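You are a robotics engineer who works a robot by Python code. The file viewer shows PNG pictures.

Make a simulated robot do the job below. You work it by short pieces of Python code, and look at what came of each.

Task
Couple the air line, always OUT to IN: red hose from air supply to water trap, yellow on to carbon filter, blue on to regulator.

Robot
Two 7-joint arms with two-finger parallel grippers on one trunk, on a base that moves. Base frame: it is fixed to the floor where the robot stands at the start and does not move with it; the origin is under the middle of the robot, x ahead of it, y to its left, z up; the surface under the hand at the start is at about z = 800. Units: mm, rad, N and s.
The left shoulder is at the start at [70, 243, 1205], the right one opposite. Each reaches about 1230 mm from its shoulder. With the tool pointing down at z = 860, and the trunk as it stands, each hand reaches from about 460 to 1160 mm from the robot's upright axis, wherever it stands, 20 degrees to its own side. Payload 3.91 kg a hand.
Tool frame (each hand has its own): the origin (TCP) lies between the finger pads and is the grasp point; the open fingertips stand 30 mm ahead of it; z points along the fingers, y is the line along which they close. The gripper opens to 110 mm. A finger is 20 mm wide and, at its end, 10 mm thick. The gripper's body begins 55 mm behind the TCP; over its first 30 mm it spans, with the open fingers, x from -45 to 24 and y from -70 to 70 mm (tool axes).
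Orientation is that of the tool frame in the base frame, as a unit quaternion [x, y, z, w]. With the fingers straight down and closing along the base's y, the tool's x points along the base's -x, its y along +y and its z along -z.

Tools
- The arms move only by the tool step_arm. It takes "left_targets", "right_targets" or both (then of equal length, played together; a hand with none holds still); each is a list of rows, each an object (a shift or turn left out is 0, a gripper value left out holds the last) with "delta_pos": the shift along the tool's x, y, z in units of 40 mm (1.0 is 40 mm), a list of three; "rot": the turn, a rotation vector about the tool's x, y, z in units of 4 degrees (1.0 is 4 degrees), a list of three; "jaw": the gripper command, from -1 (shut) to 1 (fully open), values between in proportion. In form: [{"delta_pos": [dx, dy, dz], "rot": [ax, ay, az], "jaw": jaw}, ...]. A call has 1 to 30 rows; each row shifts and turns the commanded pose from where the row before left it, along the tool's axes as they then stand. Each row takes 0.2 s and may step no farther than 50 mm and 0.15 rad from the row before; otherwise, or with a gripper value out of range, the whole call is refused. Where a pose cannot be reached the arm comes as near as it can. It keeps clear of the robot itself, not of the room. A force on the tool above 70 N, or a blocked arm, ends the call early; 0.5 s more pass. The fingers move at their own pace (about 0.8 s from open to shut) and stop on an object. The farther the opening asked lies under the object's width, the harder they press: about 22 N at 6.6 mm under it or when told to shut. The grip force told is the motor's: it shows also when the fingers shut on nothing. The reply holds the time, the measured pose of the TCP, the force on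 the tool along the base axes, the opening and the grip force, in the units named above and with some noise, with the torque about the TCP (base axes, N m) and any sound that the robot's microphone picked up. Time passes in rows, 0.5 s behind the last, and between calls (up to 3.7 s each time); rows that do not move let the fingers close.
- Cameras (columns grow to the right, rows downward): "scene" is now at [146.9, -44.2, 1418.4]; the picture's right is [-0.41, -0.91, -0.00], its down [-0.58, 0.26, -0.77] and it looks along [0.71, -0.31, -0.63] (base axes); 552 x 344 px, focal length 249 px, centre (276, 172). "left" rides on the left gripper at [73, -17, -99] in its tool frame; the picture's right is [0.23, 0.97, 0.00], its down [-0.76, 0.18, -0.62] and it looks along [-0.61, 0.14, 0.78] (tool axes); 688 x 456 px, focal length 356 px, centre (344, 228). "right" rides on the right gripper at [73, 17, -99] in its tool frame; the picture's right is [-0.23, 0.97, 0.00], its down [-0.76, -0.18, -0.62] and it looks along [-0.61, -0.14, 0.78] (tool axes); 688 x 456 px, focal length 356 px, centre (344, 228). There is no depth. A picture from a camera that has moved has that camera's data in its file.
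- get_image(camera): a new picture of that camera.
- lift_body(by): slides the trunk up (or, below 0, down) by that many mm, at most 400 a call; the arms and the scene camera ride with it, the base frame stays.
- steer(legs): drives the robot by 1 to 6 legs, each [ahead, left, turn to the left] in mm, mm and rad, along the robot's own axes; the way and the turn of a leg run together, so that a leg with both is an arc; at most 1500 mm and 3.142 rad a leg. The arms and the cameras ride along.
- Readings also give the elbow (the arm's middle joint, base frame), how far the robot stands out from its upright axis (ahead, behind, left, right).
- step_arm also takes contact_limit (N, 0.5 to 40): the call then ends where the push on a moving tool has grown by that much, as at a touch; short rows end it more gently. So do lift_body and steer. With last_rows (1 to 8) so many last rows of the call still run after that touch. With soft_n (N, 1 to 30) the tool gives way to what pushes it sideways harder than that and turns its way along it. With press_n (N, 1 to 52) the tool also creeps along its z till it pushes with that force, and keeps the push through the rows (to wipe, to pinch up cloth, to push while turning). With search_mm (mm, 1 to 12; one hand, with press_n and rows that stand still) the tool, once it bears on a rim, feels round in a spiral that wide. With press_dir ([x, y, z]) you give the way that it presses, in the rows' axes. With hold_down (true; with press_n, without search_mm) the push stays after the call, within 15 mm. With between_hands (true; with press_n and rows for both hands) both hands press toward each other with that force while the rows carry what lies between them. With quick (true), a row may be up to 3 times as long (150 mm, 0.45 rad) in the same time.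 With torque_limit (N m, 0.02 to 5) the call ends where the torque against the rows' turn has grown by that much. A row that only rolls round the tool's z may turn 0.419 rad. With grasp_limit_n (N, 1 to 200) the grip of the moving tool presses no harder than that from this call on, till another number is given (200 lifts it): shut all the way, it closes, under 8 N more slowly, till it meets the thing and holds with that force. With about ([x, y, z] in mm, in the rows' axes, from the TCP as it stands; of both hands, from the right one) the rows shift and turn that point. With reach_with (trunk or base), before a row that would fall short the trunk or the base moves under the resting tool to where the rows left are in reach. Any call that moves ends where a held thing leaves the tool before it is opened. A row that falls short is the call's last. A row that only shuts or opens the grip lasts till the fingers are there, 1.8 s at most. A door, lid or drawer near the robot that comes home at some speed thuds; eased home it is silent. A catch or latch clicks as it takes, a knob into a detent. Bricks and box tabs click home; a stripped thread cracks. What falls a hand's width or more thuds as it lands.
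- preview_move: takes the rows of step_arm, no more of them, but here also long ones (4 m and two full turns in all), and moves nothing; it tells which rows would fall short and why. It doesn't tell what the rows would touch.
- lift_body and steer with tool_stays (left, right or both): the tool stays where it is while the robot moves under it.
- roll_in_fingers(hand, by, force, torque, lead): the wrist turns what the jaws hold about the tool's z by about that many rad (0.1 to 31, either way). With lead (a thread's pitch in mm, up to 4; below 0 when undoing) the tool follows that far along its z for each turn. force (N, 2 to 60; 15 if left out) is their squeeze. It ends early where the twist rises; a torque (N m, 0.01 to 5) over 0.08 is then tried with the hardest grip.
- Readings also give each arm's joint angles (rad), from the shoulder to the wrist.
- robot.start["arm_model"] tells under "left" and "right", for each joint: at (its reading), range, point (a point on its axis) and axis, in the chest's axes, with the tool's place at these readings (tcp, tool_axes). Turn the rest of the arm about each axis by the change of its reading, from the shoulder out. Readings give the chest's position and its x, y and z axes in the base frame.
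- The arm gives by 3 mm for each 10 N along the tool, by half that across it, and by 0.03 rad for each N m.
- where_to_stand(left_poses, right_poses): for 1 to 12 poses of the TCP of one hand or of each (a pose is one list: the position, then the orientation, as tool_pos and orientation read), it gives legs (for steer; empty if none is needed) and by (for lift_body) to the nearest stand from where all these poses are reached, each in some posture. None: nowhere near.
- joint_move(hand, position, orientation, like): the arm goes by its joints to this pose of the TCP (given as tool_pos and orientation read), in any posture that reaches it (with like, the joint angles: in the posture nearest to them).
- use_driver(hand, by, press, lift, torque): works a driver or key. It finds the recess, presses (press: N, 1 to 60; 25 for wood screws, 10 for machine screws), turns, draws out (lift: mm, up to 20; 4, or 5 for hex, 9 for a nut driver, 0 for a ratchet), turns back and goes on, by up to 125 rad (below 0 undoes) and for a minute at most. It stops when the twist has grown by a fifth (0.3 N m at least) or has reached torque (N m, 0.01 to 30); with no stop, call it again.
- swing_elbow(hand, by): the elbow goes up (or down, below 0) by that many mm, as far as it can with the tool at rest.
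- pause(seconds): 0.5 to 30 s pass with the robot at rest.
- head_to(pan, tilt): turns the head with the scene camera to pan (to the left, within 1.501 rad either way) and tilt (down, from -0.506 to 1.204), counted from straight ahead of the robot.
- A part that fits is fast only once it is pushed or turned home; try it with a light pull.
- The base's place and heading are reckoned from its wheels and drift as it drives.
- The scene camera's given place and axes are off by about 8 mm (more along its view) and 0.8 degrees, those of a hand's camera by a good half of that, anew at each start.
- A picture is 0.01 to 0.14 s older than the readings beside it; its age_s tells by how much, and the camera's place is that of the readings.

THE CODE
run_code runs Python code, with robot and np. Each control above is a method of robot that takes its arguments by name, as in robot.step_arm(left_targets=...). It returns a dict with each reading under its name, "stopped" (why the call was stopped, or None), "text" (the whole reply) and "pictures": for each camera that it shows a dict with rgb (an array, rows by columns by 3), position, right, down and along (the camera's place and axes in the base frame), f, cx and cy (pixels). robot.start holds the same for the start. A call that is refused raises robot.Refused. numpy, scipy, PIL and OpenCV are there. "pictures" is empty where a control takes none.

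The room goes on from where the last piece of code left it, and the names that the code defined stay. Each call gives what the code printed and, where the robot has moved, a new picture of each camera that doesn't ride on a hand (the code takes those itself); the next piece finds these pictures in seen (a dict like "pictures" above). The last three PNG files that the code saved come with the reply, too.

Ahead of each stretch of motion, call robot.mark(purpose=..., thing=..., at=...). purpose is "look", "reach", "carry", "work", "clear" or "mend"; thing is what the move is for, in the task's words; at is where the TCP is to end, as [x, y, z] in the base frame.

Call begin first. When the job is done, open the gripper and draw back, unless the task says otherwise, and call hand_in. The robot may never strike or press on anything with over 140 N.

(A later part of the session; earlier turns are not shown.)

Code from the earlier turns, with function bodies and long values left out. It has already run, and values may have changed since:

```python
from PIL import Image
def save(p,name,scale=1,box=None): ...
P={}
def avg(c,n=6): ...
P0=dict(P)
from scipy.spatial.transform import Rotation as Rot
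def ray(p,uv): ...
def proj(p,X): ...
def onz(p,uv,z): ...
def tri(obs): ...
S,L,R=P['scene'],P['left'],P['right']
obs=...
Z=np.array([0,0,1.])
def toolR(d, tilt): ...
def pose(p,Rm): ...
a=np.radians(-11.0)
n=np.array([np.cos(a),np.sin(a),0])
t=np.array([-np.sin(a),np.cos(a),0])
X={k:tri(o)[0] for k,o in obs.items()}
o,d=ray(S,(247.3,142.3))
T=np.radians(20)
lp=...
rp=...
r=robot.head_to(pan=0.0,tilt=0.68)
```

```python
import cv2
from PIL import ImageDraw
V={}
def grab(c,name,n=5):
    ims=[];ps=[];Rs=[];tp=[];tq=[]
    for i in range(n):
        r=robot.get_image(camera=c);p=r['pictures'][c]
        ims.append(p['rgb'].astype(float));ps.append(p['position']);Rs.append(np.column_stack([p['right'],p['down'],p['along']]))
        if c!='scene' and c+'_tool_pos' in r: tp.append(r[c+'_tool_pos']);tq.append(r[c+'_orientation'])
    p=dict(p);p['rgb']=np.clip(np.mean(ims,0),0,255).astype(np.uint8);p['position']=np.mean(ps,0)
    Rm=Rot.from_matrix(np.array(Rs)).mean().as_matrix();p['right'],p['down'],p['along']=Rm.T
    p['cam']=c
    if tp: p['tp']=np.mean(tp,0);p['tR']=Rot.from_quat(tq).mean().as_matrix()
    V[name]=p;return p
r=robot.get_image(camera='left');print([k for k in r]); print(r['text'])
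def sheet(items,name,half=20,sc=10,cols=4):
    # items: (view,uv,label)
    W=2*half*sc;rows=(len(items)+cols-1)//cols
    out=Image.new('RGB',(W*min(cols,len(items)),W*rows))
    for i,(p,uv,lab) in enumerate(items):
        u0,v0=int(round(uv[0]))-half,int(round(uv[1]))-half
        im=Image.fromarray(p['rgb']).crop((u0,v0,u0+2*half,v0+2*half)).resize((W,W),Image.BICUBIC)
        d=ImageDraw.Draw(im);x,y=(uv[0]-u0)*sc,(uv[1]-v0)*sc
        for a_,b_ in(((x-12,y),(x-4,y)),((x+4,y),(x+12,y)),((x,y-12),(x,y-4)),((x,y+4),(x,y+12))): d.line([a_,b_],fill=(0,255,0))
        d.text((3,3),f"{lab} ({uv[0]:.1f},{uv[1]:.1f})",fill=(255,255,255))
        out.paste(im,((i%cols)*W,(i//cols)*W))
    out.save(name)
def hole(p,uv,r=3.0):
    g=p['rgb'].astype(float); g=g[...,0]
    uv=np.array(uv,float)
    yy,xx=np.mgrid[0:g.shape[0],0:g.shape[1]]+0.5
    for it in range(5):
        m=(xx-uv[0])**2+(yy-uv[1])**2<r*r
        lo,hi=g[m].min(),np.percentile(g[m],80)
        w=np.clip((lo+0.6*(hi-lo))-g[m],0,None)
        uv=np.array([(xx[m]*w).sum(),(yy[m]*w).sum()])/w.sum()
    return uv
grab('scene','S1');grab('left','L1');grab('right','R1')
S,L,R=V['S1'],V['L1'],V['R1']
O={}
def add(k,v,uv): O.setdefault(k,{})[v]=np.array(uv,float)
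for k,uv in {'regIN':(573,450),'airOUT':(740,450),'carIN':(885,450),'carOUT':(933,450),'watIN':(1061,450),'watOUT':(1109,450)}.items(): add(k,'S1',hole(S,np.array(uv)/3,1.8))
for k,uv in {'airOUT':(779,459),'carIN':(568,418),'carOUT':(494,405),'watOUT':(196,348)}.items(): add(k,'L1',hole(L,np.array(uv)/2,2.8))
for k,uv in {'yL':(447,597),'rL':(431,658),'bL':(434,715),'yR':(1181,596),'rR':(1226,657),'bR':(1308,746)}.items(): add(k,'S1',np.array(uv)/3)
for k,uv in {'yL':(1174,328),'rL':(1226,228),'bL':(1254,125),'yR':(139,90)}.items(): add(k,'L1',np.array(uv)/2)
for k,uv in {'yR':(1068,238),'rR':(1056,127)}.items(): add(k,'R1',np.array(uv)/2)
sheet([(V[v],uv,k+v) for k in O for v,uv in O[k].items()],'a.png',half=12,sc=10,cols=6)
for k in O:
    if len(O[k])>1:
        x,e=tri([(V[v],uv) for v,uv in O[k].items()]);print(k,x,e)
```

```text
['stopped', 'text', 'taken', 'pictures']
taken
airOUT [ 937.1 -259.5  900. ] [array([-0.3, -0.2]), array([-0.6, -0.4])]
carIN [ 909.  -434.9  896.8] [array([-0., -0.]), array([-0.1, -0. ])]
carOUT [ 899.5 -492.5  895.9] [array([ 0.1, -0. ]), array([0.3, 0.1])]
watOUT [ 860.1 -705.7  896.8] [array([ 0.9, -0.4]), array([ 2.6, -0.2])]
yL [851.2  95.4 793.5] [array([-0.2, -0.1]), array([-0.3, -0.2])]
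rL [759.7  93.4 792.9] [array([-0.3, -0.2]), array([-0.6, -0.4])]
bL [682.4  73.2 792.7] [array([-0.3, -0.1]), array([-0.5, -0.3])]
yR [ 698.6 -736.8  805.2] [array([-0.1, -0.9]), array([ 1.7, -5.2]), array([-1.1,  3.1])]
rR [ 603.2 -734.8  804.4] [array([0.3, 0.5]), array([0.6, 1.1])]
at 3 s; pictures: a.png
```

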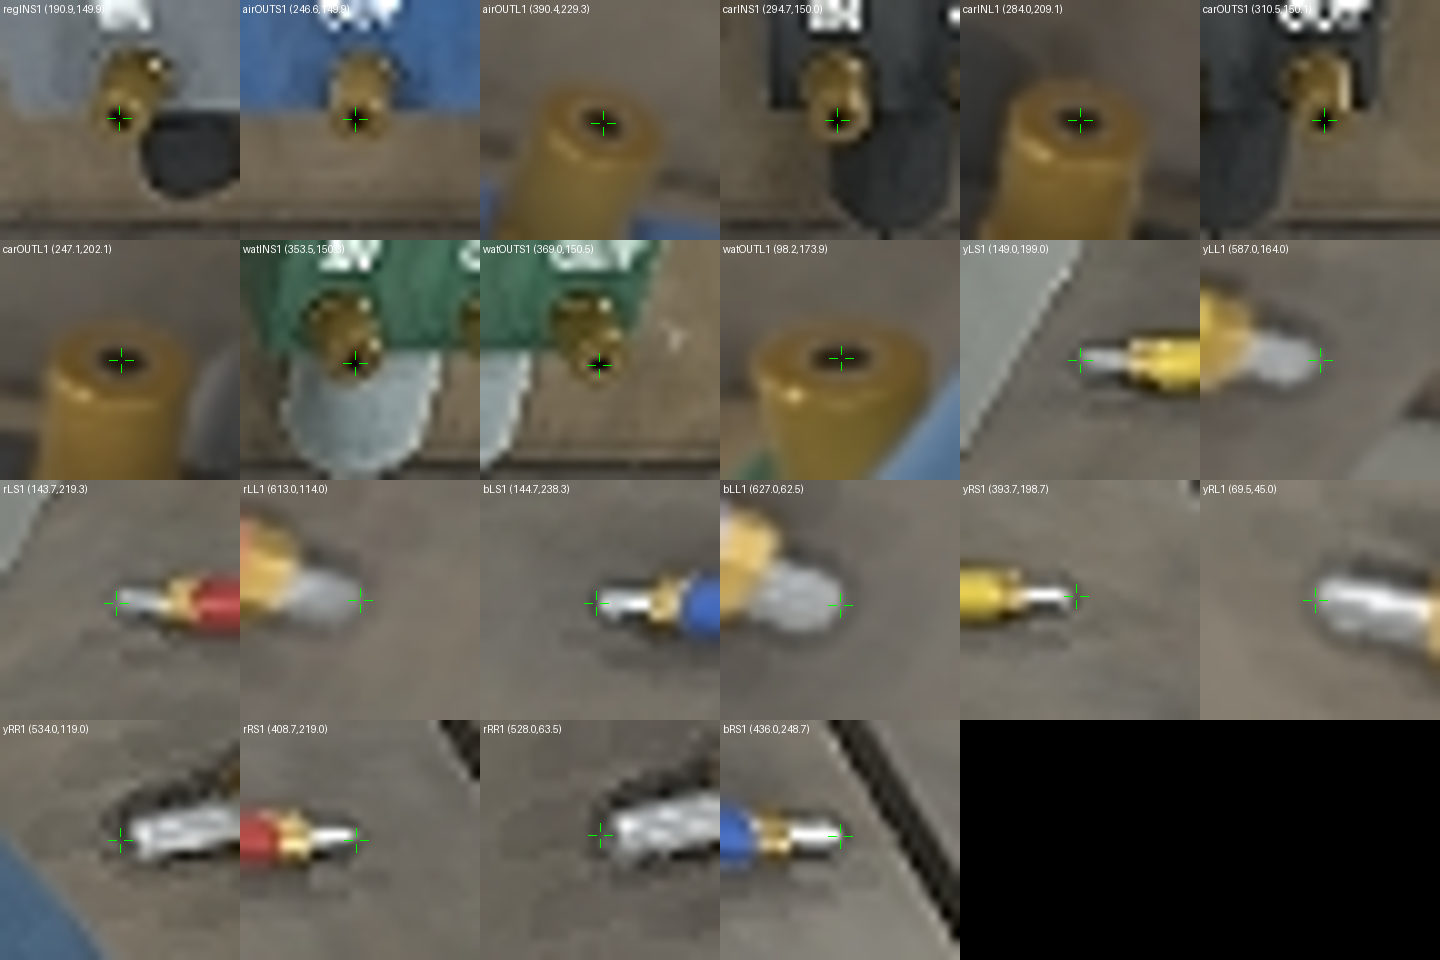

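```python
from scipy.spatial.transform import Slerp
from scipy.interpolate import CubicSpline, PchipInterpolator
a=np.radians(-9.8); n=np.array([np.cos(a),np.sin(a),0]); t=np.array([-np.sin(a),np.cos(a),0])
def W(nn,tt,z): return nn*n+tt*t+z*Z
def w(p): return np.array([p@n,p@t,p[2]])
T=np.radians(15)
last={}
def upd(r):
    for h in('left','right'):
        if h+'_tool_pos' in r: last[h]=(np.array(r[h+'_tool_pos'],float),Rot.from_quat(r[h+'_orientation']).as_matrix())
    return r
last={'left':(np.array([644.6,-356.7,1267.7]),Rot.from_quat([0.084,0.996,0.001,-0.001]).as_matrix()),'right':(np.array([436.9,-965.3,1272.8]),Rot.from_quat([0.085,0.996,0.001,0]).as_matrix())}
def jaw(mm): return float(np.clip(mm/55-1,-1,1))
def ease(N):
    s=np.arange(N+1)/N
    v=np.minimum(1,np.minimum((s[:-1]+0.5/N)/0.25,(1-s[:-1]-0.5/N)/0.3))
    c=np.concatenate([[0],np.cumsum(v)]);return c/c[-1]
def poses(start,wps,N,us=None,lin=False):
    ps=np.array([start[0]]+[q[0] for q in wps]);Rs=[start[1]]+[q[1] for q in wps]
    if us is None:
        d=[max(np.linalg.norm(ps[i+1]-ps[i]),300*Rot.from_matrix(Rs[i].T@Rs[i+1]).magnitude(),1e-3) for i in range(len(wps))]
        us=np.concatenate([[0],np.cumsum(d)]);us/=us[-1]
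    us=np.array(us,float)
    s=np.arange(N+1)/N if lin else ease(N)
    wp=np.array([w(p) for p in ps])
    f=PchipInterpolator(us,wp) if len(wps)>1 else (lambda u:wp[0]+np.outer(u,wp[1]-wp[0]))
    return [W(*q) for q in f(s)],Slerp(us,Rot.from_matrix(np.array(Rs)))(np.clip(s,0,1)).as_matrix()
def torows(ps,Rs,j=None):
    rows=[]
    for i in range(len(ps)-1):
        dp=Rs[i].T@(ps[i+1]-ps[i]);dr=Rot.from_matrix(Rs[i].T@Rs[i+1]).as_rotvec()
        row={'delta_pos':[float(x) for x in dp/40],'rot':[float(x) for x in dr/np.radians(4)]}
        if j is not None:
            jj=j[i] if isinstance(j,(list,np.ndarray)) else j
            if jj is not None: row['jaw']=float(jj)
        rows.append(row)
    return rows
def path(h,wps,N,j=None,us=None,lin=False,start=None):
    return torows(*poses(start or last[h],wps,N,us,lin),j)
def mx(rows): return (round(max(np.linalg.norm(r['delta_pos']) for r in rows)*40,1),round(max(np.linalg.norm(r['rot']) for r in rows)*np.radians(4),3))
def brief(r):
    print('t',r.get('time_s'),'stopped:',r['stopped'])
    for h in('left','right'):
        if h+'_tool_pos' in r:
            print(h,'ntz',w(np.array(r[h+'_tool_pos'])),'F',w(np.array(r[h+'_ft_force'])),'T',r[h+'_ft_torque'],'open',r[h+'_opening'],'grip',r[h+'_gripper_force'],'q',r[h+'_joint angles'])
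    for l in r['text'].split('\n'):
        if not any(l.startswith(s) for s in('left_','right_','time_s','trunk','robot x','stands','chest','head')): print('  >',l)
def go(**k):
    r=upd(robot.step_arm(**k));brief(r);return r
tipL=np.array([759.7,93.4,795]);tipR=np.array([603.2,-734.8,800])
RL=toolR(t,T);RR=toolR(-t,T)
hl=(tipL-44*t-RL[:,2]*(22+140),RL);hr=(tipR+44*t-RR[:,2]*(22+140),RR)
print(w(hl[0]),w(hr[0]))
lr=path('left',[hl],18,jaw(44));rr=path('right',[hr],18,jaw(44))
print(mx(lr),mx(rr))
print(robot.preview_move(left_targets=lr,right_targets=rr)['text'])
```

```text
[732.7 135.4 951.5] [ 719.5 -535.5  956.5]
(np.float64(37.7), np.float64(0.121)) (np.float64(36.8), np.float64(0.121))
every row is in reach
at 3 s; pictures: scene
```

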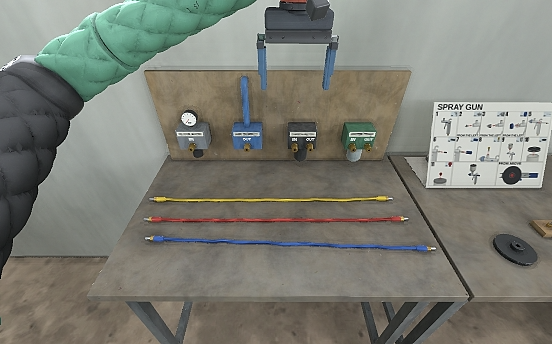

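```python
robot.mark(purpose="reach",thing="red hose",at=[float(x) for x in tipL-44*t+22*Z])
r=go(left_targets=lr,right_targets=rr)
print(list(r['pictures']))
for c in('left','right'):
    if c in r['pictures']:
        p=r['pictures'][c];tp,tR=last[c]
        print(c,tR.T@(p['position']-tp),np.round(tR.T@np.column_stack([p['right'],p['down'],p['along']]),4).tolist())
grab('left','L2');grab('right','R2')
save(V['L2'],'l.png',2);save(V['R2'],'r.png',2)
```

```text
t 8.1 stopped: None
left ntz [733.6 136.9 952.8] F [-0.6  0.3  0.2] T [0.02, -0.04, -0.02] open 43.7 grip 0.1 q [1.604, 1.04, -1.735, 2.054, -1.761, 1.658, -0.553]
right ntz [ 717.7 -535.5  959.2] F [ 0.2 -0.4  1.1] T [0.0, -0.01, -0.03] open 44.4 grip 0.1 q [-0.848, 2.402, 0.508, 2.094, -1.477, 1.122, -0.496]
  > left joints allow a turn about the tool's z of: [2.443, -3.491]
  > right joints allow a turn about the tool's z of: [3.491, -2.443]
[]
at 8 s; pictures: scene, l.png, r.png
```

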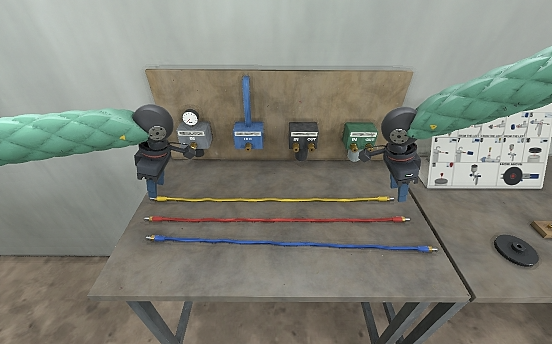

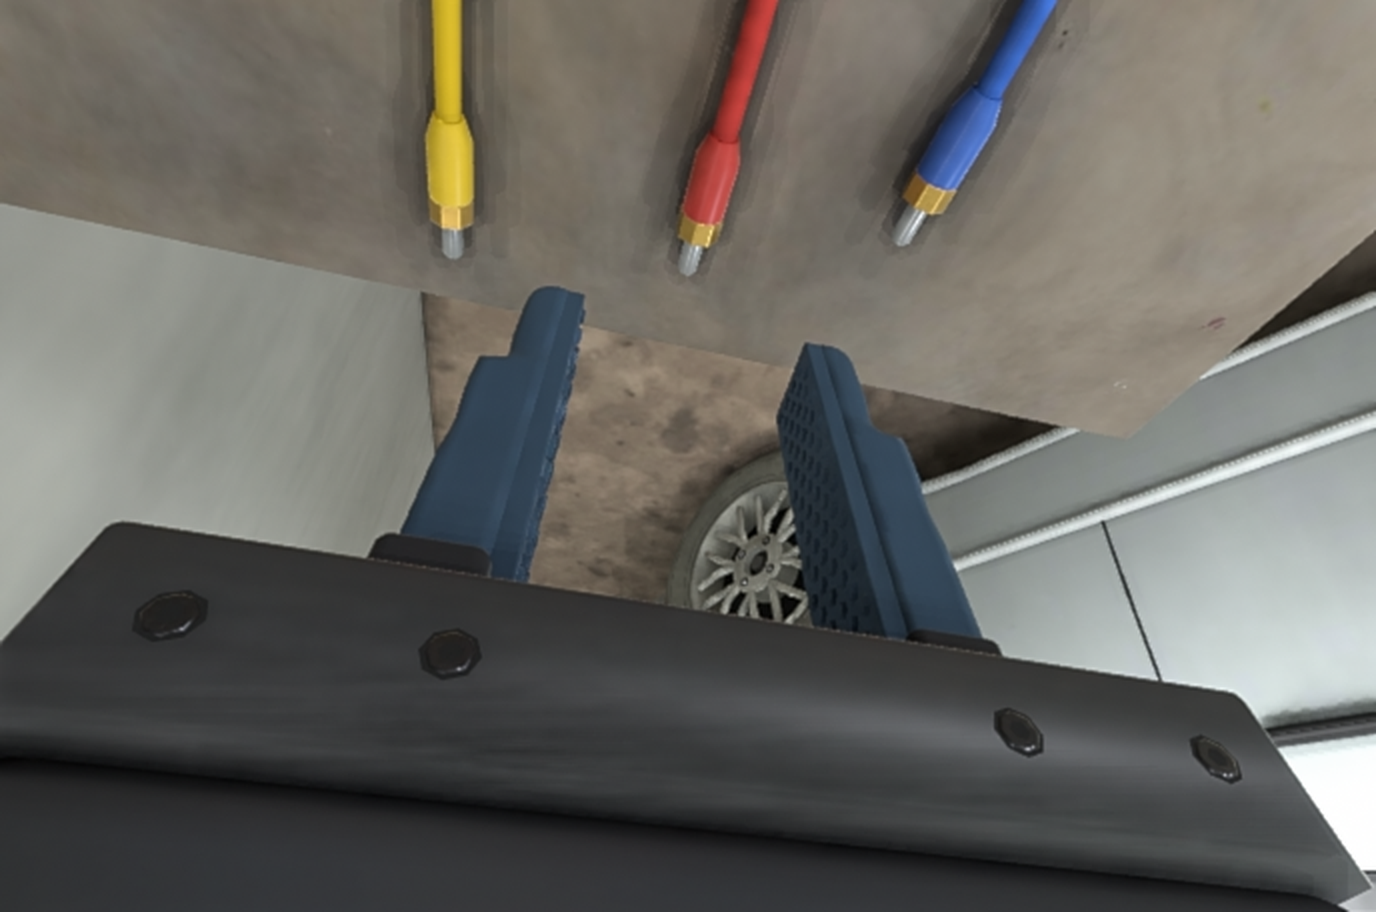

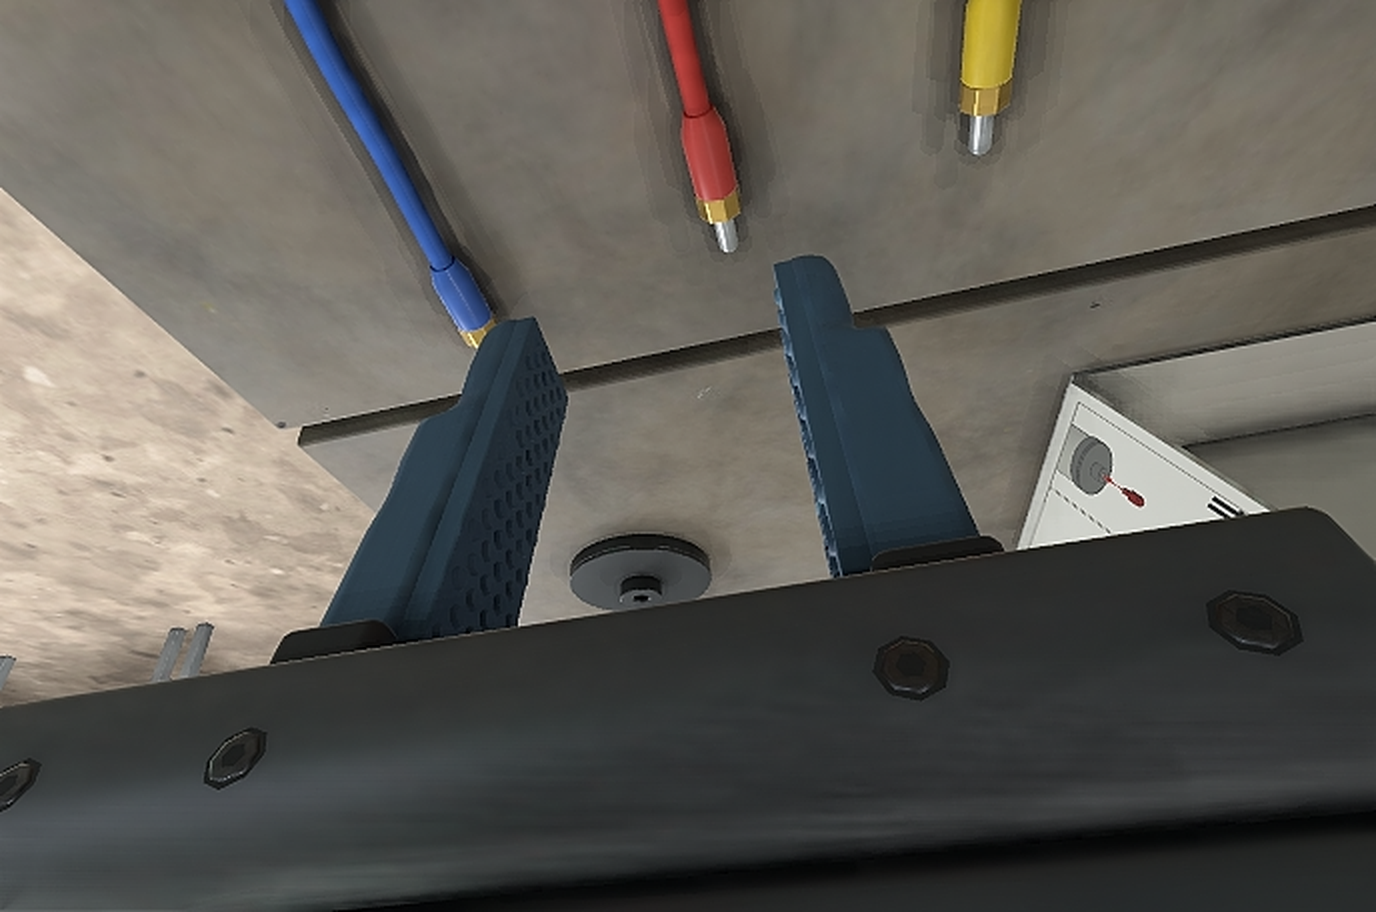

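```python
np.set_printoptions(precision=2,suppress=True,linewidth=150)
for i in range(4):
    p=robot.get_image(camera='left')['pictures']['left'];print(p['position'],p['along']*100,p['right']*100)
def zoom(p,box,sc,name,grid=10,pts=()):
    im=Image.fromarray(p['rgb']).crop(box);im=im.resize((im.width*sc,im.height*sc),Image.BICUBIC)
    d=ImageDraw.Draw(im)
    for u in range((box[0]//grid+1)*grid,box[2],grid):
        d.line([((u-box[0])*sc,0),((u-box[0])*sc,6)],fill=(255,255,255));d.text(((u-box[0])*sc+2,6),str(u),fill=(255,255,255))
    for v in range((box[1]//grid+1)*grid,box[3],grid):
        d.line([(0,(v-box[1])*sc),(6,(v-box[1])*sc)],fill=(255,255,255));d.text((8,(v-box[1])*sc-4),str(v),fill=(255,255,255))
    for q in pts:
        x,y=(q[0]-box[0])*sc,(q[1]-box[1])*sc;d.ellipse([x-2,y-2,x+2,y+2],outline=(0,255,0))
    if name: im.save(name)
    return im
zoom(V['L2'],(200,30,510,220),5,'l.png');zoom(V['R2'],(205,10,520,220),5,'r.png')
```

```text
[ 746.9  -87.3 1029.4] [ -0.52  79.71 -60.38] [-99.71  -4.97  -5.69]
[ 746.9  -87.3 1029.4] [ -0.52  79.71 -60.38] [-99.71  -4.97  -5.69]
[ 746.9  -87.3 1029.4] [ -0.52  79.71 -60.38] [-99.71  -4.97  -5.69]
[ 746.9  -87.3 1029.4] [ -0.52  79.71 -60.38] [-99.71  -4.97  -5.69]
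at 8 s; pictures: l.png, r.png
```

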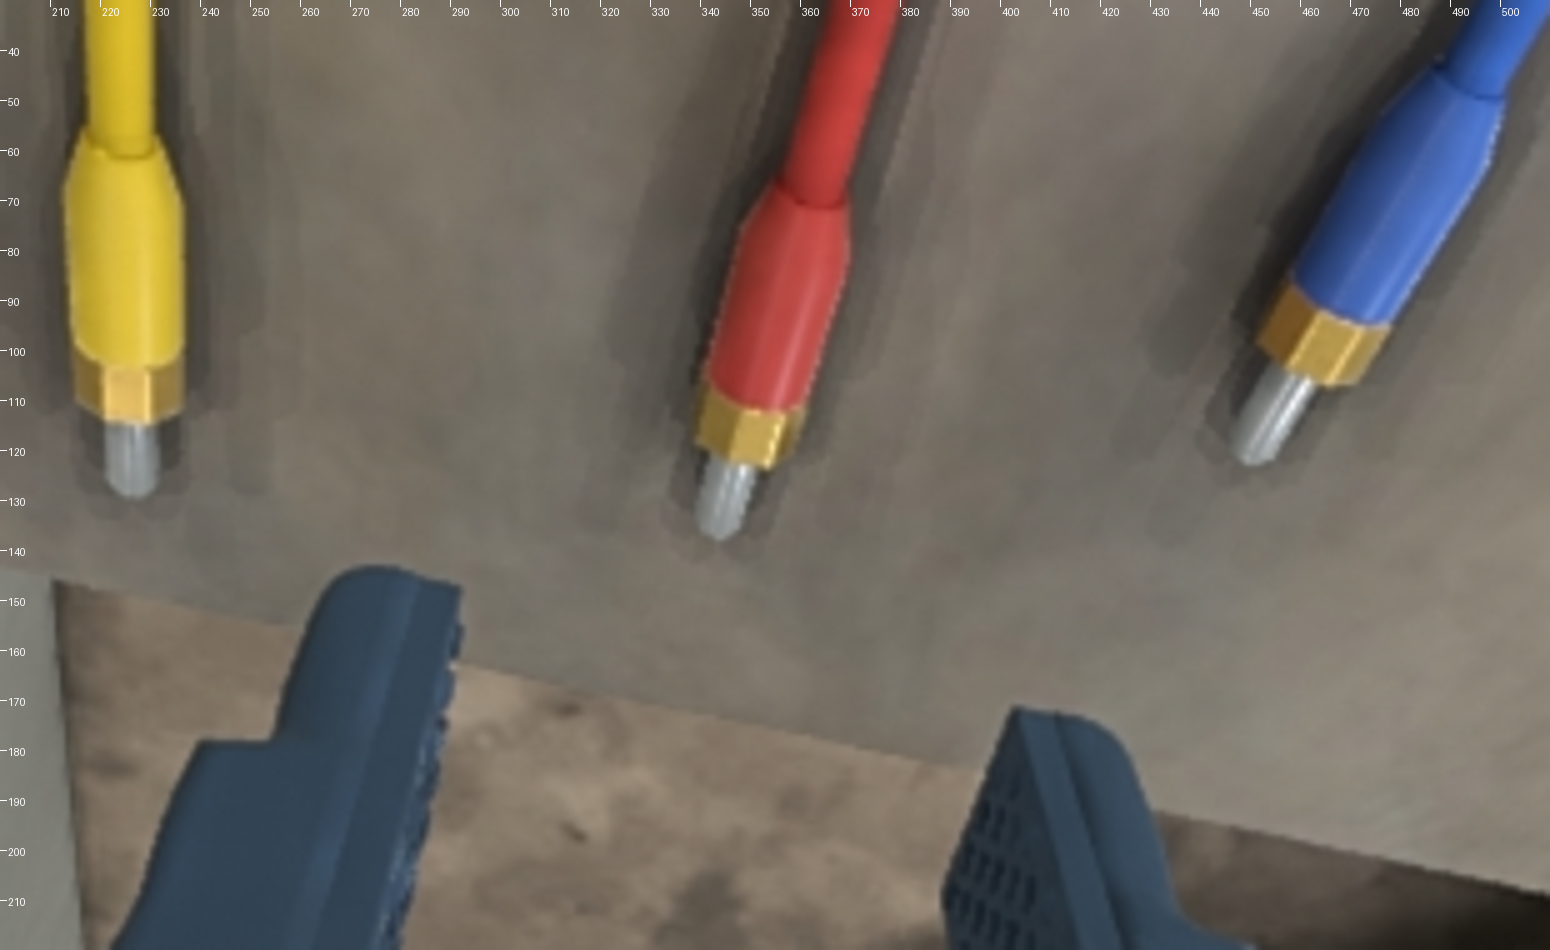

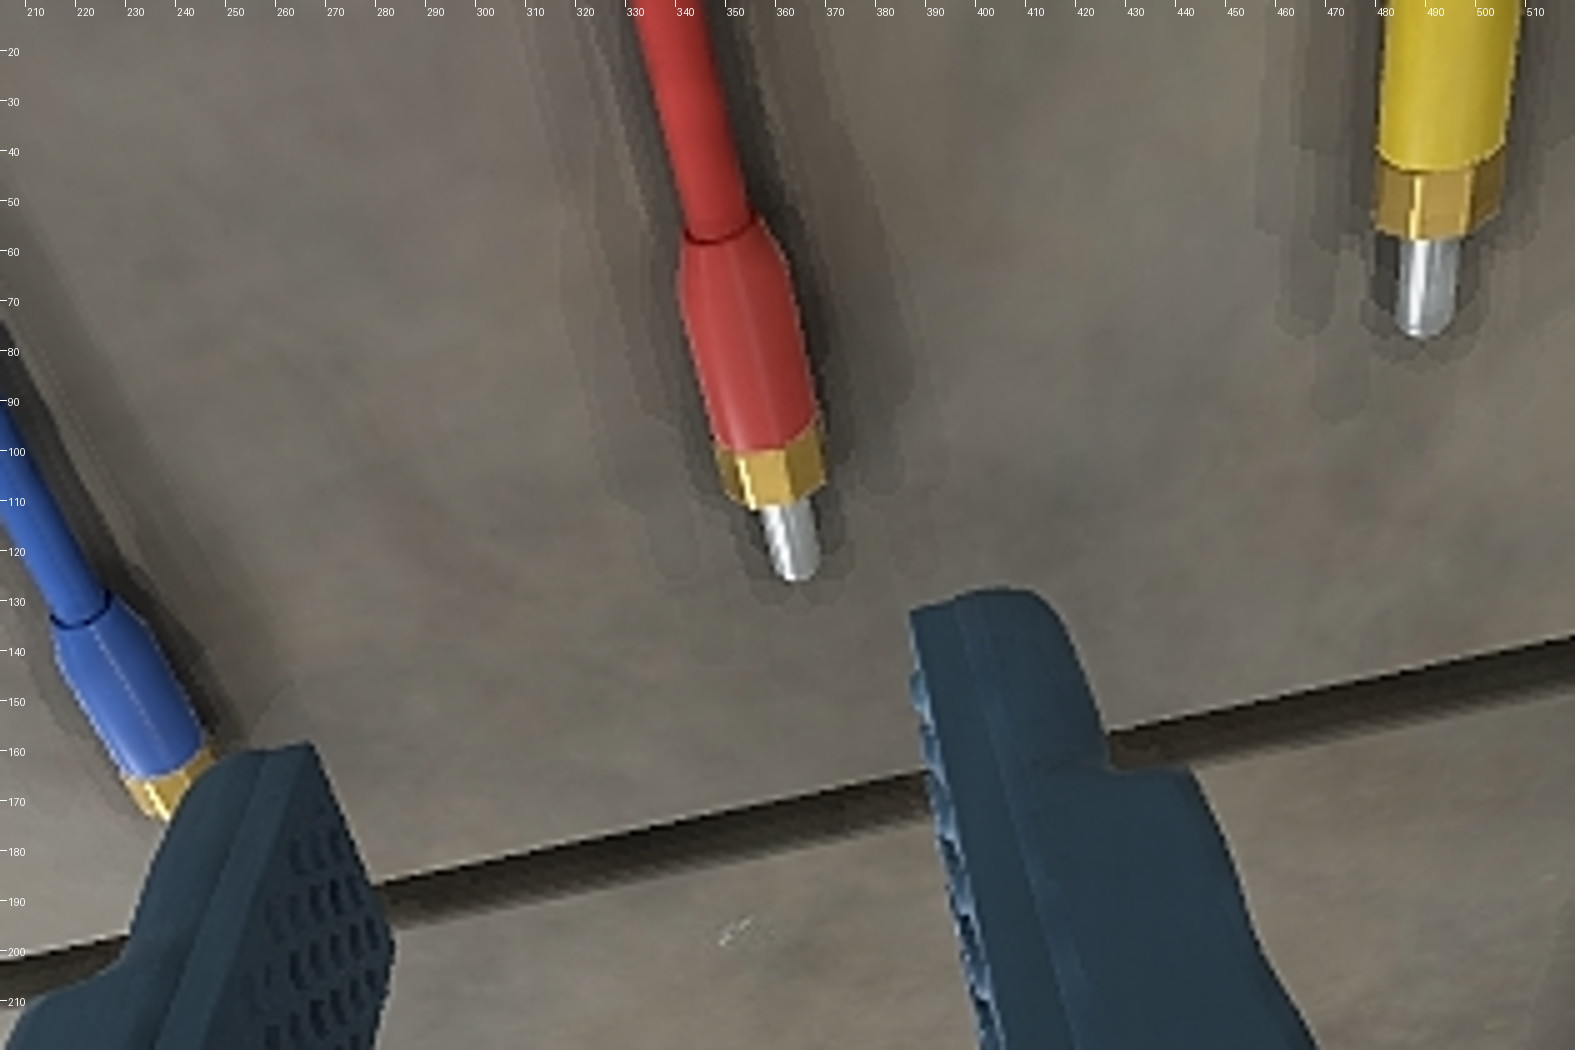

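```python
from scipy.optimize import least_squares
def camR(p): 
    return Rot.from_matrix(np.column_stack([p['right'],p['down'],p['along']])).as_matrix()
EX={'left':[],'right':[]}
def addex(c,p,tp,tR): EX[c].append((tR.T@(p['position']-tp),tR.T@camR(p)))
for c in EX:
    addex(c,P0[c],np.array(robot.start[c+'_tool_pos']),Rot.from_quat(robot.start[c+'_orientation']).as_matrix())
    addex(c,V[c[0].upper()+'2'],*last[c])
addex('left',V['L1'],np.array([644.6,-356.7,1267.7]),Rot.from_quat([0.084,0.996,0.001,-0.001]).as_matrix())
addex('right',V['R1'],np.array([436.9,-965.3,1272.8]),Rot.from_quat([0.085,0.996,0.001,0]).as_matrix())
for c in EX:
    for e in EX[c]: print(c,e[0],Rot.from_matrix(e[1]).as_euler('xyz',degrees=True))
ims=[zoom(V['L1'],(190,115,230,185),10,None),zoom(V['L1'],(450,170,490,240),10,None),zoom(V['R1'],(175,160,215,230),10,None),zoom(V['R1'],(465,100,505,170),10,None)]
out=Image.new('RGB',(1600,700))
for i,im in enumerate(ims): out.paste(im,(400*i,0))
out.save('a.png')
```

```text
left [ 72.1 -15.4 -99.1] [-38.51   0.13  76.9 ]
left [ 73.18 -17.47 -98.36] [-38.47   0.08  76.85]
left [ 72.78 -14.48 -96.67] [-38.62  -0.05  76.9 ]
right [ 74.33  15.55 -99.8 ] [-38.57   0.04 103.19]
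right [ 71.88  16.99 -98.09] [-38.58   0.05 103.17]
right [ 75.24  17.5  -99.45] [-38.57   0.02 103.24]
at 8 s; pictures: a.png
```

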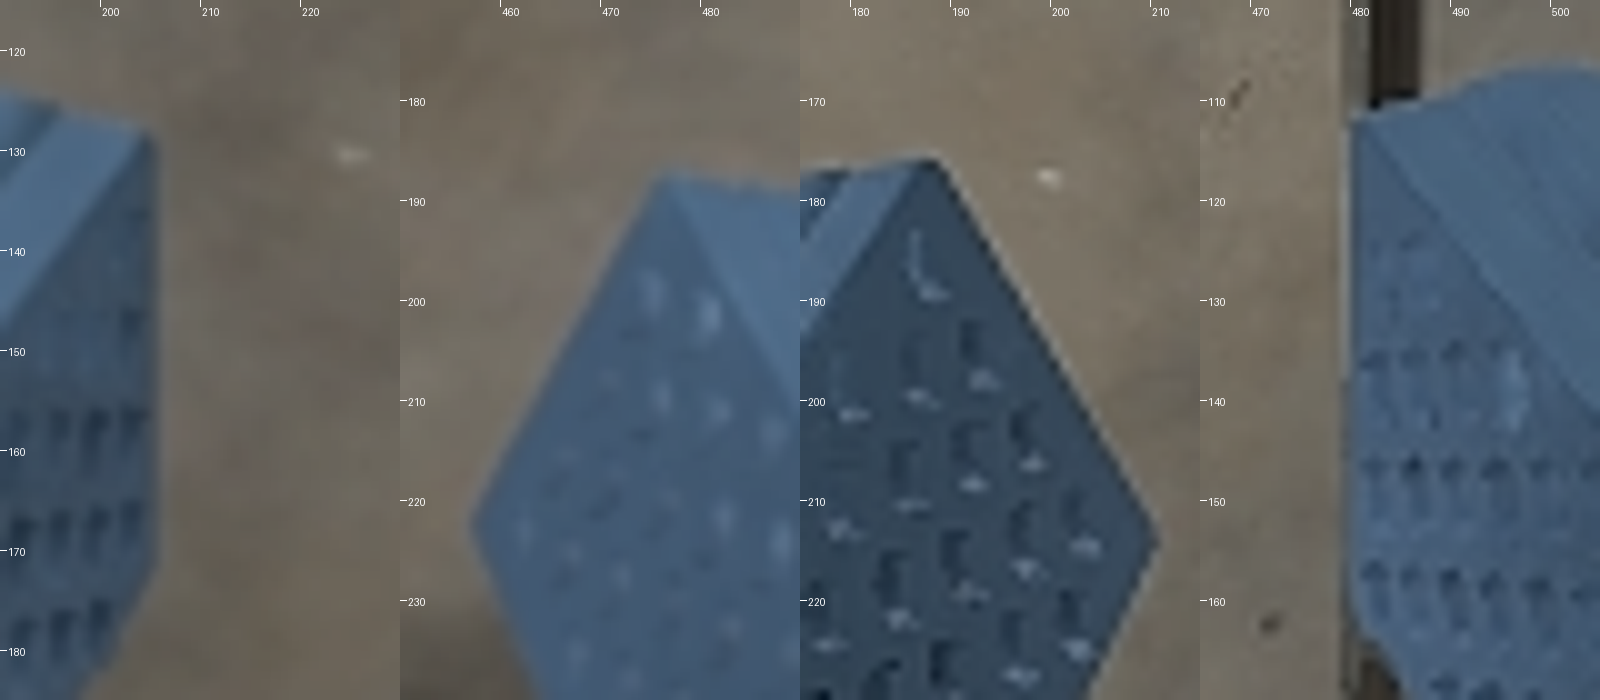

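```python
NOM={'left':(np.array([73.1,-17.0,-98.8]),Rot.from_euler('xyz',[-38.55,0,76.85],degrees=True).as_matrix()),
     'right':(np.array([73.1,17.0,-98.8]),Rot.from_euler('xyz',[-38.55,0,103.15],degrees=True).as_matrix())}
def toolof(p):
    e=NOM[p['cam']];tR=camR(p)@e[1].T;return p['position']-tR@e[0],tR
CAL={c:np.zeros(6) for c in('left','right','scene')}
def cor(p,cal=None):
    c=(cal or CAL)[p['cam']];Rm=camR(p);q=dict(p)
    q['position']=p['position']+Rm@c[:3];R2=Rm@Rot.from_rotvec(c[3:]/1000).as_matrix()
    q['right'],q['down'],q['along']=R2.T;return q
def toolcam(c,cal=None):
    e=NOM[c];return cor({'cam':c,'position':e[0],'right':e[1][:,0],'down':e[1][:,1],'along':e[1][:,2],'f':355.6,'cx':344.,'cy':228.},cal)
FING=[('left',(1,-1,109.9),(205.7,128.3)),('left',(-1,-1,109.9),(205.7,171.8)),('left',(1,1,109.9),(476,186.8)),('left',(-1,1,109.9),(456.8,222)),
('left',(1,-1,44),(292.5,147.3)),('left',(1,1,44),(402.6,171)),('left',(-1,1,44),(388,209)),
('right',(1,1,109.9),(480,111.8)),('right',(-1,1,109.9),(480,160.3)),('right',(1,-1,109.9),(188.8,175.4)),('right',(-1,-1,109.9),(211.2,214)),
('right',(1,1,44),(386.8,132)),('right',(1,-1,44),(266.8,158.3)),('right',(-1,-1,44),(284.2,198.5))]
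def fres(cal,fp):
    return np.concatenate([proj(toolcam(c,cal),[s[0]*fp[0],s[1]*(s[2]/2+fp[1]),fp[2]])-uv for c,s,uv in FING])
def f(x):
    cal={'left':x[:6],'right':x[6:12]}
    return np.concatenate([fres(cal,x[12:])/0.5,x[[0,1,2,6,7,8]]/4,x[[3,4,5,9,10,11]]/6,(x[12:]-[10,0,30])/[0.5,0.5,0.5]])
s=least_squares(f,np.r_[np.zeros(12),10,0,30]);print(s.x,fres({'left':s.x[:6],'right':s.x[6:12]},s.x[12:]))
CAL['left']=s.x[:6];CAL['right']=s.x[6:12]
def projN(p,Xs):
    d=Xs-p['position'];z=d@p['along']
    return np.stack([p['cx']+p['f']*(d@p['right'])/z,p['cy']+p['f']*(d@p['down'])/z],-1),z
def ortho(p,z,nr,tr,res=1.0):
    nn,tt=np.meshgrid(np.arange(nr[1],nr[0],-res),np.arange(tr[1],tr[0],-res),indexing='ij')
    Xs=nn[...,None]*n+tt[...,None]*t+z*Z
    uv,zz=projN(cor(p),Xs);uv[zz<1]=-100
    return cv2.remap(p['rgb'],(uv[...,0]-.5).astype('f4'),(uv[...,1]-.5).astype('f4'),cv2.INTER_CUBIC)
for k,v in {'rL':(351.5,108.5),'yL':(225.6,98.5),'bL':(468.2,90)}.items(): add(k+'j','L2',v)
for k,v in {'rR':(358.5,95.5),'yR':(493.3,38.3),'bR':(237.7,160.7)}.items(): add(k+'j','R2',v)
ims=[ortho(V[v],795,(500,1080),(-750,300),1.5) for v in('S1','L1','L2','R1','R2')]
out=np.vstack([np.hstack(ims[:2]),np.hstack(ims[2:4]),np.hstack([ims[4],ims[4]*0])]);Image.fromarray(out).save('a.png')
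```

```text
[-0.19 -1.07 -1.43  1.39  4.04 -4.36  4.86  1.43  9.31 -2.9  -0.96  0.18  9.67  0.9  29.91] [ 0.07  0.09  0.15  0.26  0.13  0.21 -0.02  0.12 -0.44 -0.2   0.01  0.07  0.12 -0.58  0.06 -0.12 -0.18 -0.1  -0.15 -0.1  -0.18 -0.22 -0.23  0.09
  0.66 -0.2   0.04  0.69]
at 8 s; pictures: a.png
```

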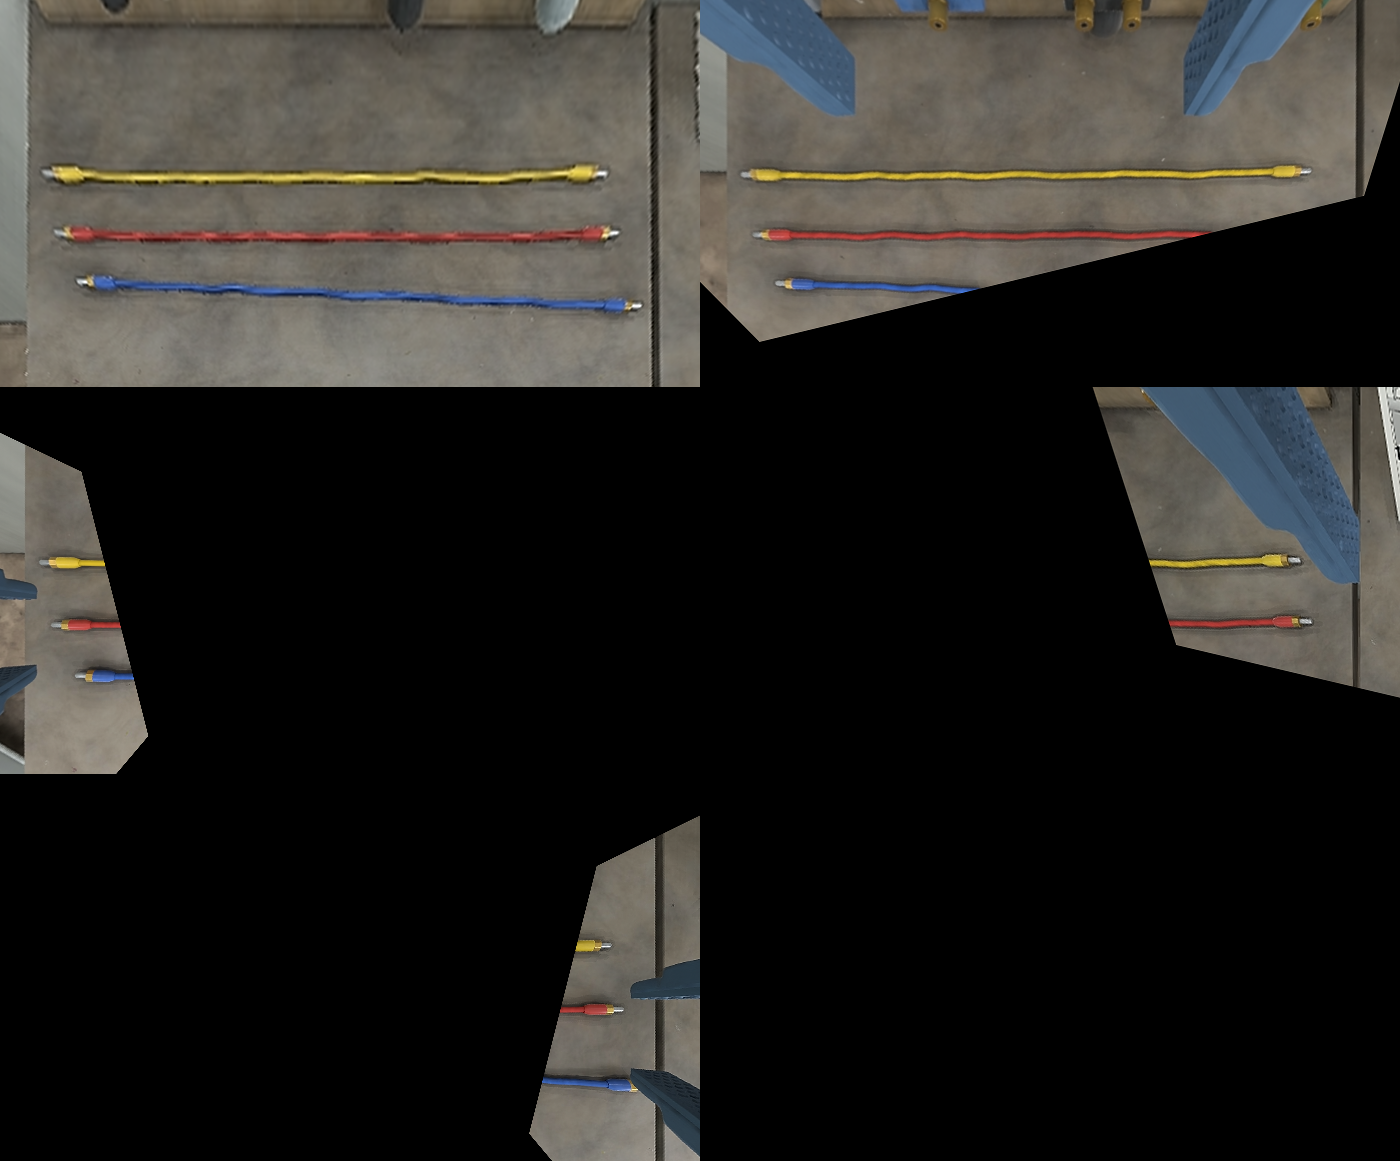

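```python
def osheet(items,name,z,res=0.25,hn=25,ht=50,cols=3):
    ims=[]
    for v,c in items:
        im=Image.fromarray(ortho(V[v],z,(c[0]-hn,c[0]+hn),(c[1]-ht,c[1]+ht),res));d=ImageDraw.Draw(im)
        for k in range(-ht,ht+1,10):
            x=(ht-k)/res;d.line([(x,0),(x,8)],fill=(255,255,255));d.text((x-8,9),str(int(c[1]+k)),fill=(255,255,255))
        for k in range(-20,21,10):
            y=(hn-k)/res;d.line([(0,y),(8,y)],fill=(255,255,255));d.text((10,y-5),str(int(c[0]+k)),fill=(255,255,255))
        d.text((60,im.height-14),v,fill=(0,255,0));ims.append(im)
    Wd,H=ims[0].size;out=Image.new('RGB',(Wd*cols,H*((len(ims)+cols-1)//cols)))
    for i,im in enumerate(ims): out.paste(im,((i%cols)*Wd,(i//cols)*H))
    out.save(name)
osheet([(v,(730,190)) for v in('S1','L1','L2')]+[(v,(730,-590)) for v in('S1','R1','R2')]+[(v,(820,-570)) for v in('L1','R1','R2')],'a.png',797)
for k,v in(('rLj','L2'),('rRj','R2')):
    for z in(790,800,810): print(k,z,w(onz(cor(V[v]),O[k][v],z)))
```

```text
rLj 790 [722.88 199.27 790.  ]
rLj 800 [724.07 192.6  800.  ]
rLj 810 [725.26 185.92 810.  ]
rRj 790 [ 727.61 -609.53  790.  ]
rRj 800 [ 728.04 -602.88  800.  ]
rRj 810 [ 728.48 -596.24  810.  ]
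at 8 s; pictures: a.png
```

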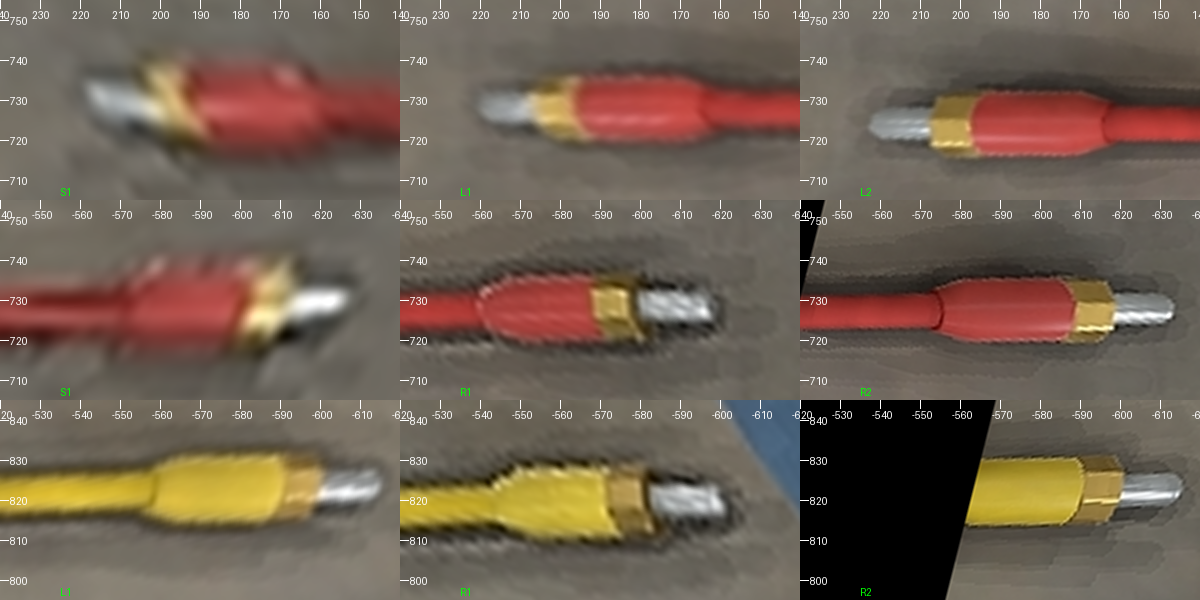

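```python
def addo(k,v,nn,tt,z=797): add(k,v,proj(cor(V[v]),W(nn,tt,z)))
addo('rLj','S1',728,194);addo('rLj','L1',728,193.5);addo('rRj','S1',729.5,-603);addo('rRj','R1',728,-589);addo('yRj','L1',823,-588.5);addo('yRj','R1',820,-573.5)
SOCK=['regIN','airOUT','carIN','carOUT','watIN','watOUT']
EST={}
def BA(verbose=True,skip=()):
    keys=[k for k in O if k.endswith('j') or k.endswith('p')]
    def unpack(x):
        cal={'left':x[:6],'right':x[6:12],'scene':x[12:18]};fp=x[18:21]
        zs,ns,ang,zj=x[21:25];pts={}
        for i,k in enumerate(SOCK): pts[k]=W(ns+ang/1000*(x[25+i]+200),x[25+i],zs)
        for i,k in enumerate(keys): pts[k]=W(x[31+2*i],x[32+2*i],zj if k.endswith('j') else zj-8)
        return cal,fp,pts
    def f(x,show=False):
        cal,fp,pts=unpack(x);cv={v:cor(V[v],cal) for v in V}
        res=[fres(cal,fp)/0.5,x[[0,1,2,6,7,8]]/5,x[[3,4,5,9,10,11]]/6,(fp-[10,0,30])/[0.5,0.7,0.3],x[12:15]/7,x[15:18]/10]
        for k in pts:
            for v,uv in O[k].items():
                if v in skip: continue
                e=proj(cv[v],pts[k])-uv
                dist=np.linalg.norm(pts[k]-cv[v]['position'])
                res.append(e/np.hypot(0.4,0.5*cv[v]['f']/dist))
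                if show and np.abs(e).max()>0.9: print('  ',k,v,e)
        if 'ZJ' in globals(): res.append([(x[24]-ZJ)/0.7])
        return np.concatenate(res)
    x0=np.r_[CAL['left'],CAL['right'],CAL['scene'],10,0,30,910,960,0,808,[100,-95,-270,-330,-490,-545]]
    for k in keys:
        v=list(O[k])[0];x0=np.r_[x0,w(onz(cor(V[v]),O[k][v],808))[:2]]
    s=least_squares(f,x0,loss='soft_l1',f_scale=2)
    cal,fp,pts=unpack(s.x);CAL.update({k:v.copy() for k,v in cal.items()});EST.update(pts)
    sd=np.sqrt(np.diag(np.linalg.inv(s.jac.T@s.jac)))
    if verbose:
        f(s.x,True);print(CAL,fp);print('zs,ns,ang,zj',s.x[21:25],'+-',sd[21:25])
        for k in pts: print(k,w(pts[k]))
    return s
s=BA()
```

```text
{'left': array([-0.5 , -0.8 , -1.65,  3.12,  5.88, -3.09]), 'right': array([  5.37,   0.32,   9.04, -10.76,  -4.28,   0.41]), 'scene': array([-4.53,  0.72,  1.71,  8.18,  4.87, -3.74])} [ 9.7   0.97 29.95]
zs,ns,ang,zj [917.32 951.29   0.12 808.98] +- [3.86 2.8  3.01 2.18]
regIN [951.33  98.22 917.32]
airOUT [951.3  -99.19 917.32]
carIN [ 951.28 -271.06  917.32]
carOUT [ 951.27 -327.16  917.32]
watIN [ 951.25 -480.84  917.32]
watOUT [ 951.25 -537.02  917.32]
rLj [724.91 186.04 808.98]
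yLj [813.03 201.72 808.98]
bLj [653.4  152.23 808.98]
rRj [ 727.65 -597.42  808.98]
yRj [ 817.7  -580.8   808.98]
bRj [ 619.86 -631.09  808.98]
at 8 s; pictures: none, as the robot has not moved
```

```python
def cur(h):
    p=robot.get_image(camera=h)['pictures'][h];p=dict(p);p['cam']=h;last[h]=toolof(p);return last[h]
def graspPose(j,d,back=0,zt=832.6):
    Rm=toolR(d,T);G=j-13*d;G[2]=808
    return (G-Rm[:,2]*((zt-808)/np.cos(T)+back),Rm)
cur('left');cur('right')
gl=graspPose(EST['rLj'],t,35);gr=graspPose(EST['rRj'],-t,35)
lr=path('left',[gl],6,jaw(36));rr=path('right',[gr],6,jaw(36))
print(mx(lr),mx(rr),w(gl[0]),w(gr[0]))
robot.mark(purpose="reach",thing="red hose",at=[float(x) for x in graspPose(EST['rLj'],t)[0]])
r=go(left_targets=lr,right_targets=rr)
grab('left','L3');grab('right','R3')
print(w(cur('left')[0]),w(cur('right')[0]))
zoom(V['L3'],(220,40,480,300),5,'l.png',pts=[proj(cor(V['L3']),EST['rLj'])]);zoom(V['R3'],(210,40,470,300),5,'r.png',pts=[proj(cor(V['R3']),EST['rRj'])])
```

```text
(np.float64(20.0), np.float64(0.002)) (np.float64(22.1), np.float64(0.001)) [724.91 157.39 866.41] [ 727.65 -568.77  866.41]
t 9.9 stopped: None
left ntz [724.84 157.07 866.4 ] F [-0.12  0.69  0.5 ] T [-0.01, 0.01, -0.03] open 35.9 grip 0.1 q [1.494, 1.058, -1.78, 2.032, -1.878, 1.562, -0.559]
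right ntz [ 727.91 -566.87  864.6 ] F [ 0.12 -0.08 -0.4 ] T [-0.01, -0.02, 0.02] open 36.5 grip 0.1 q [-0.995, 2.393, 0.466, 2.028, -1.607, 1.014, -0.476]
  > left joints allow a turn about the tool's z of: [2.443, -3.665]
  > right joints allow a turn about the tool's z of: [3.491, -2.443]
[724.39 157.82 864.48] [ 727.46 -569.14  864.8 ]
at 10 s; pictures: scene, l.png, r.png
```

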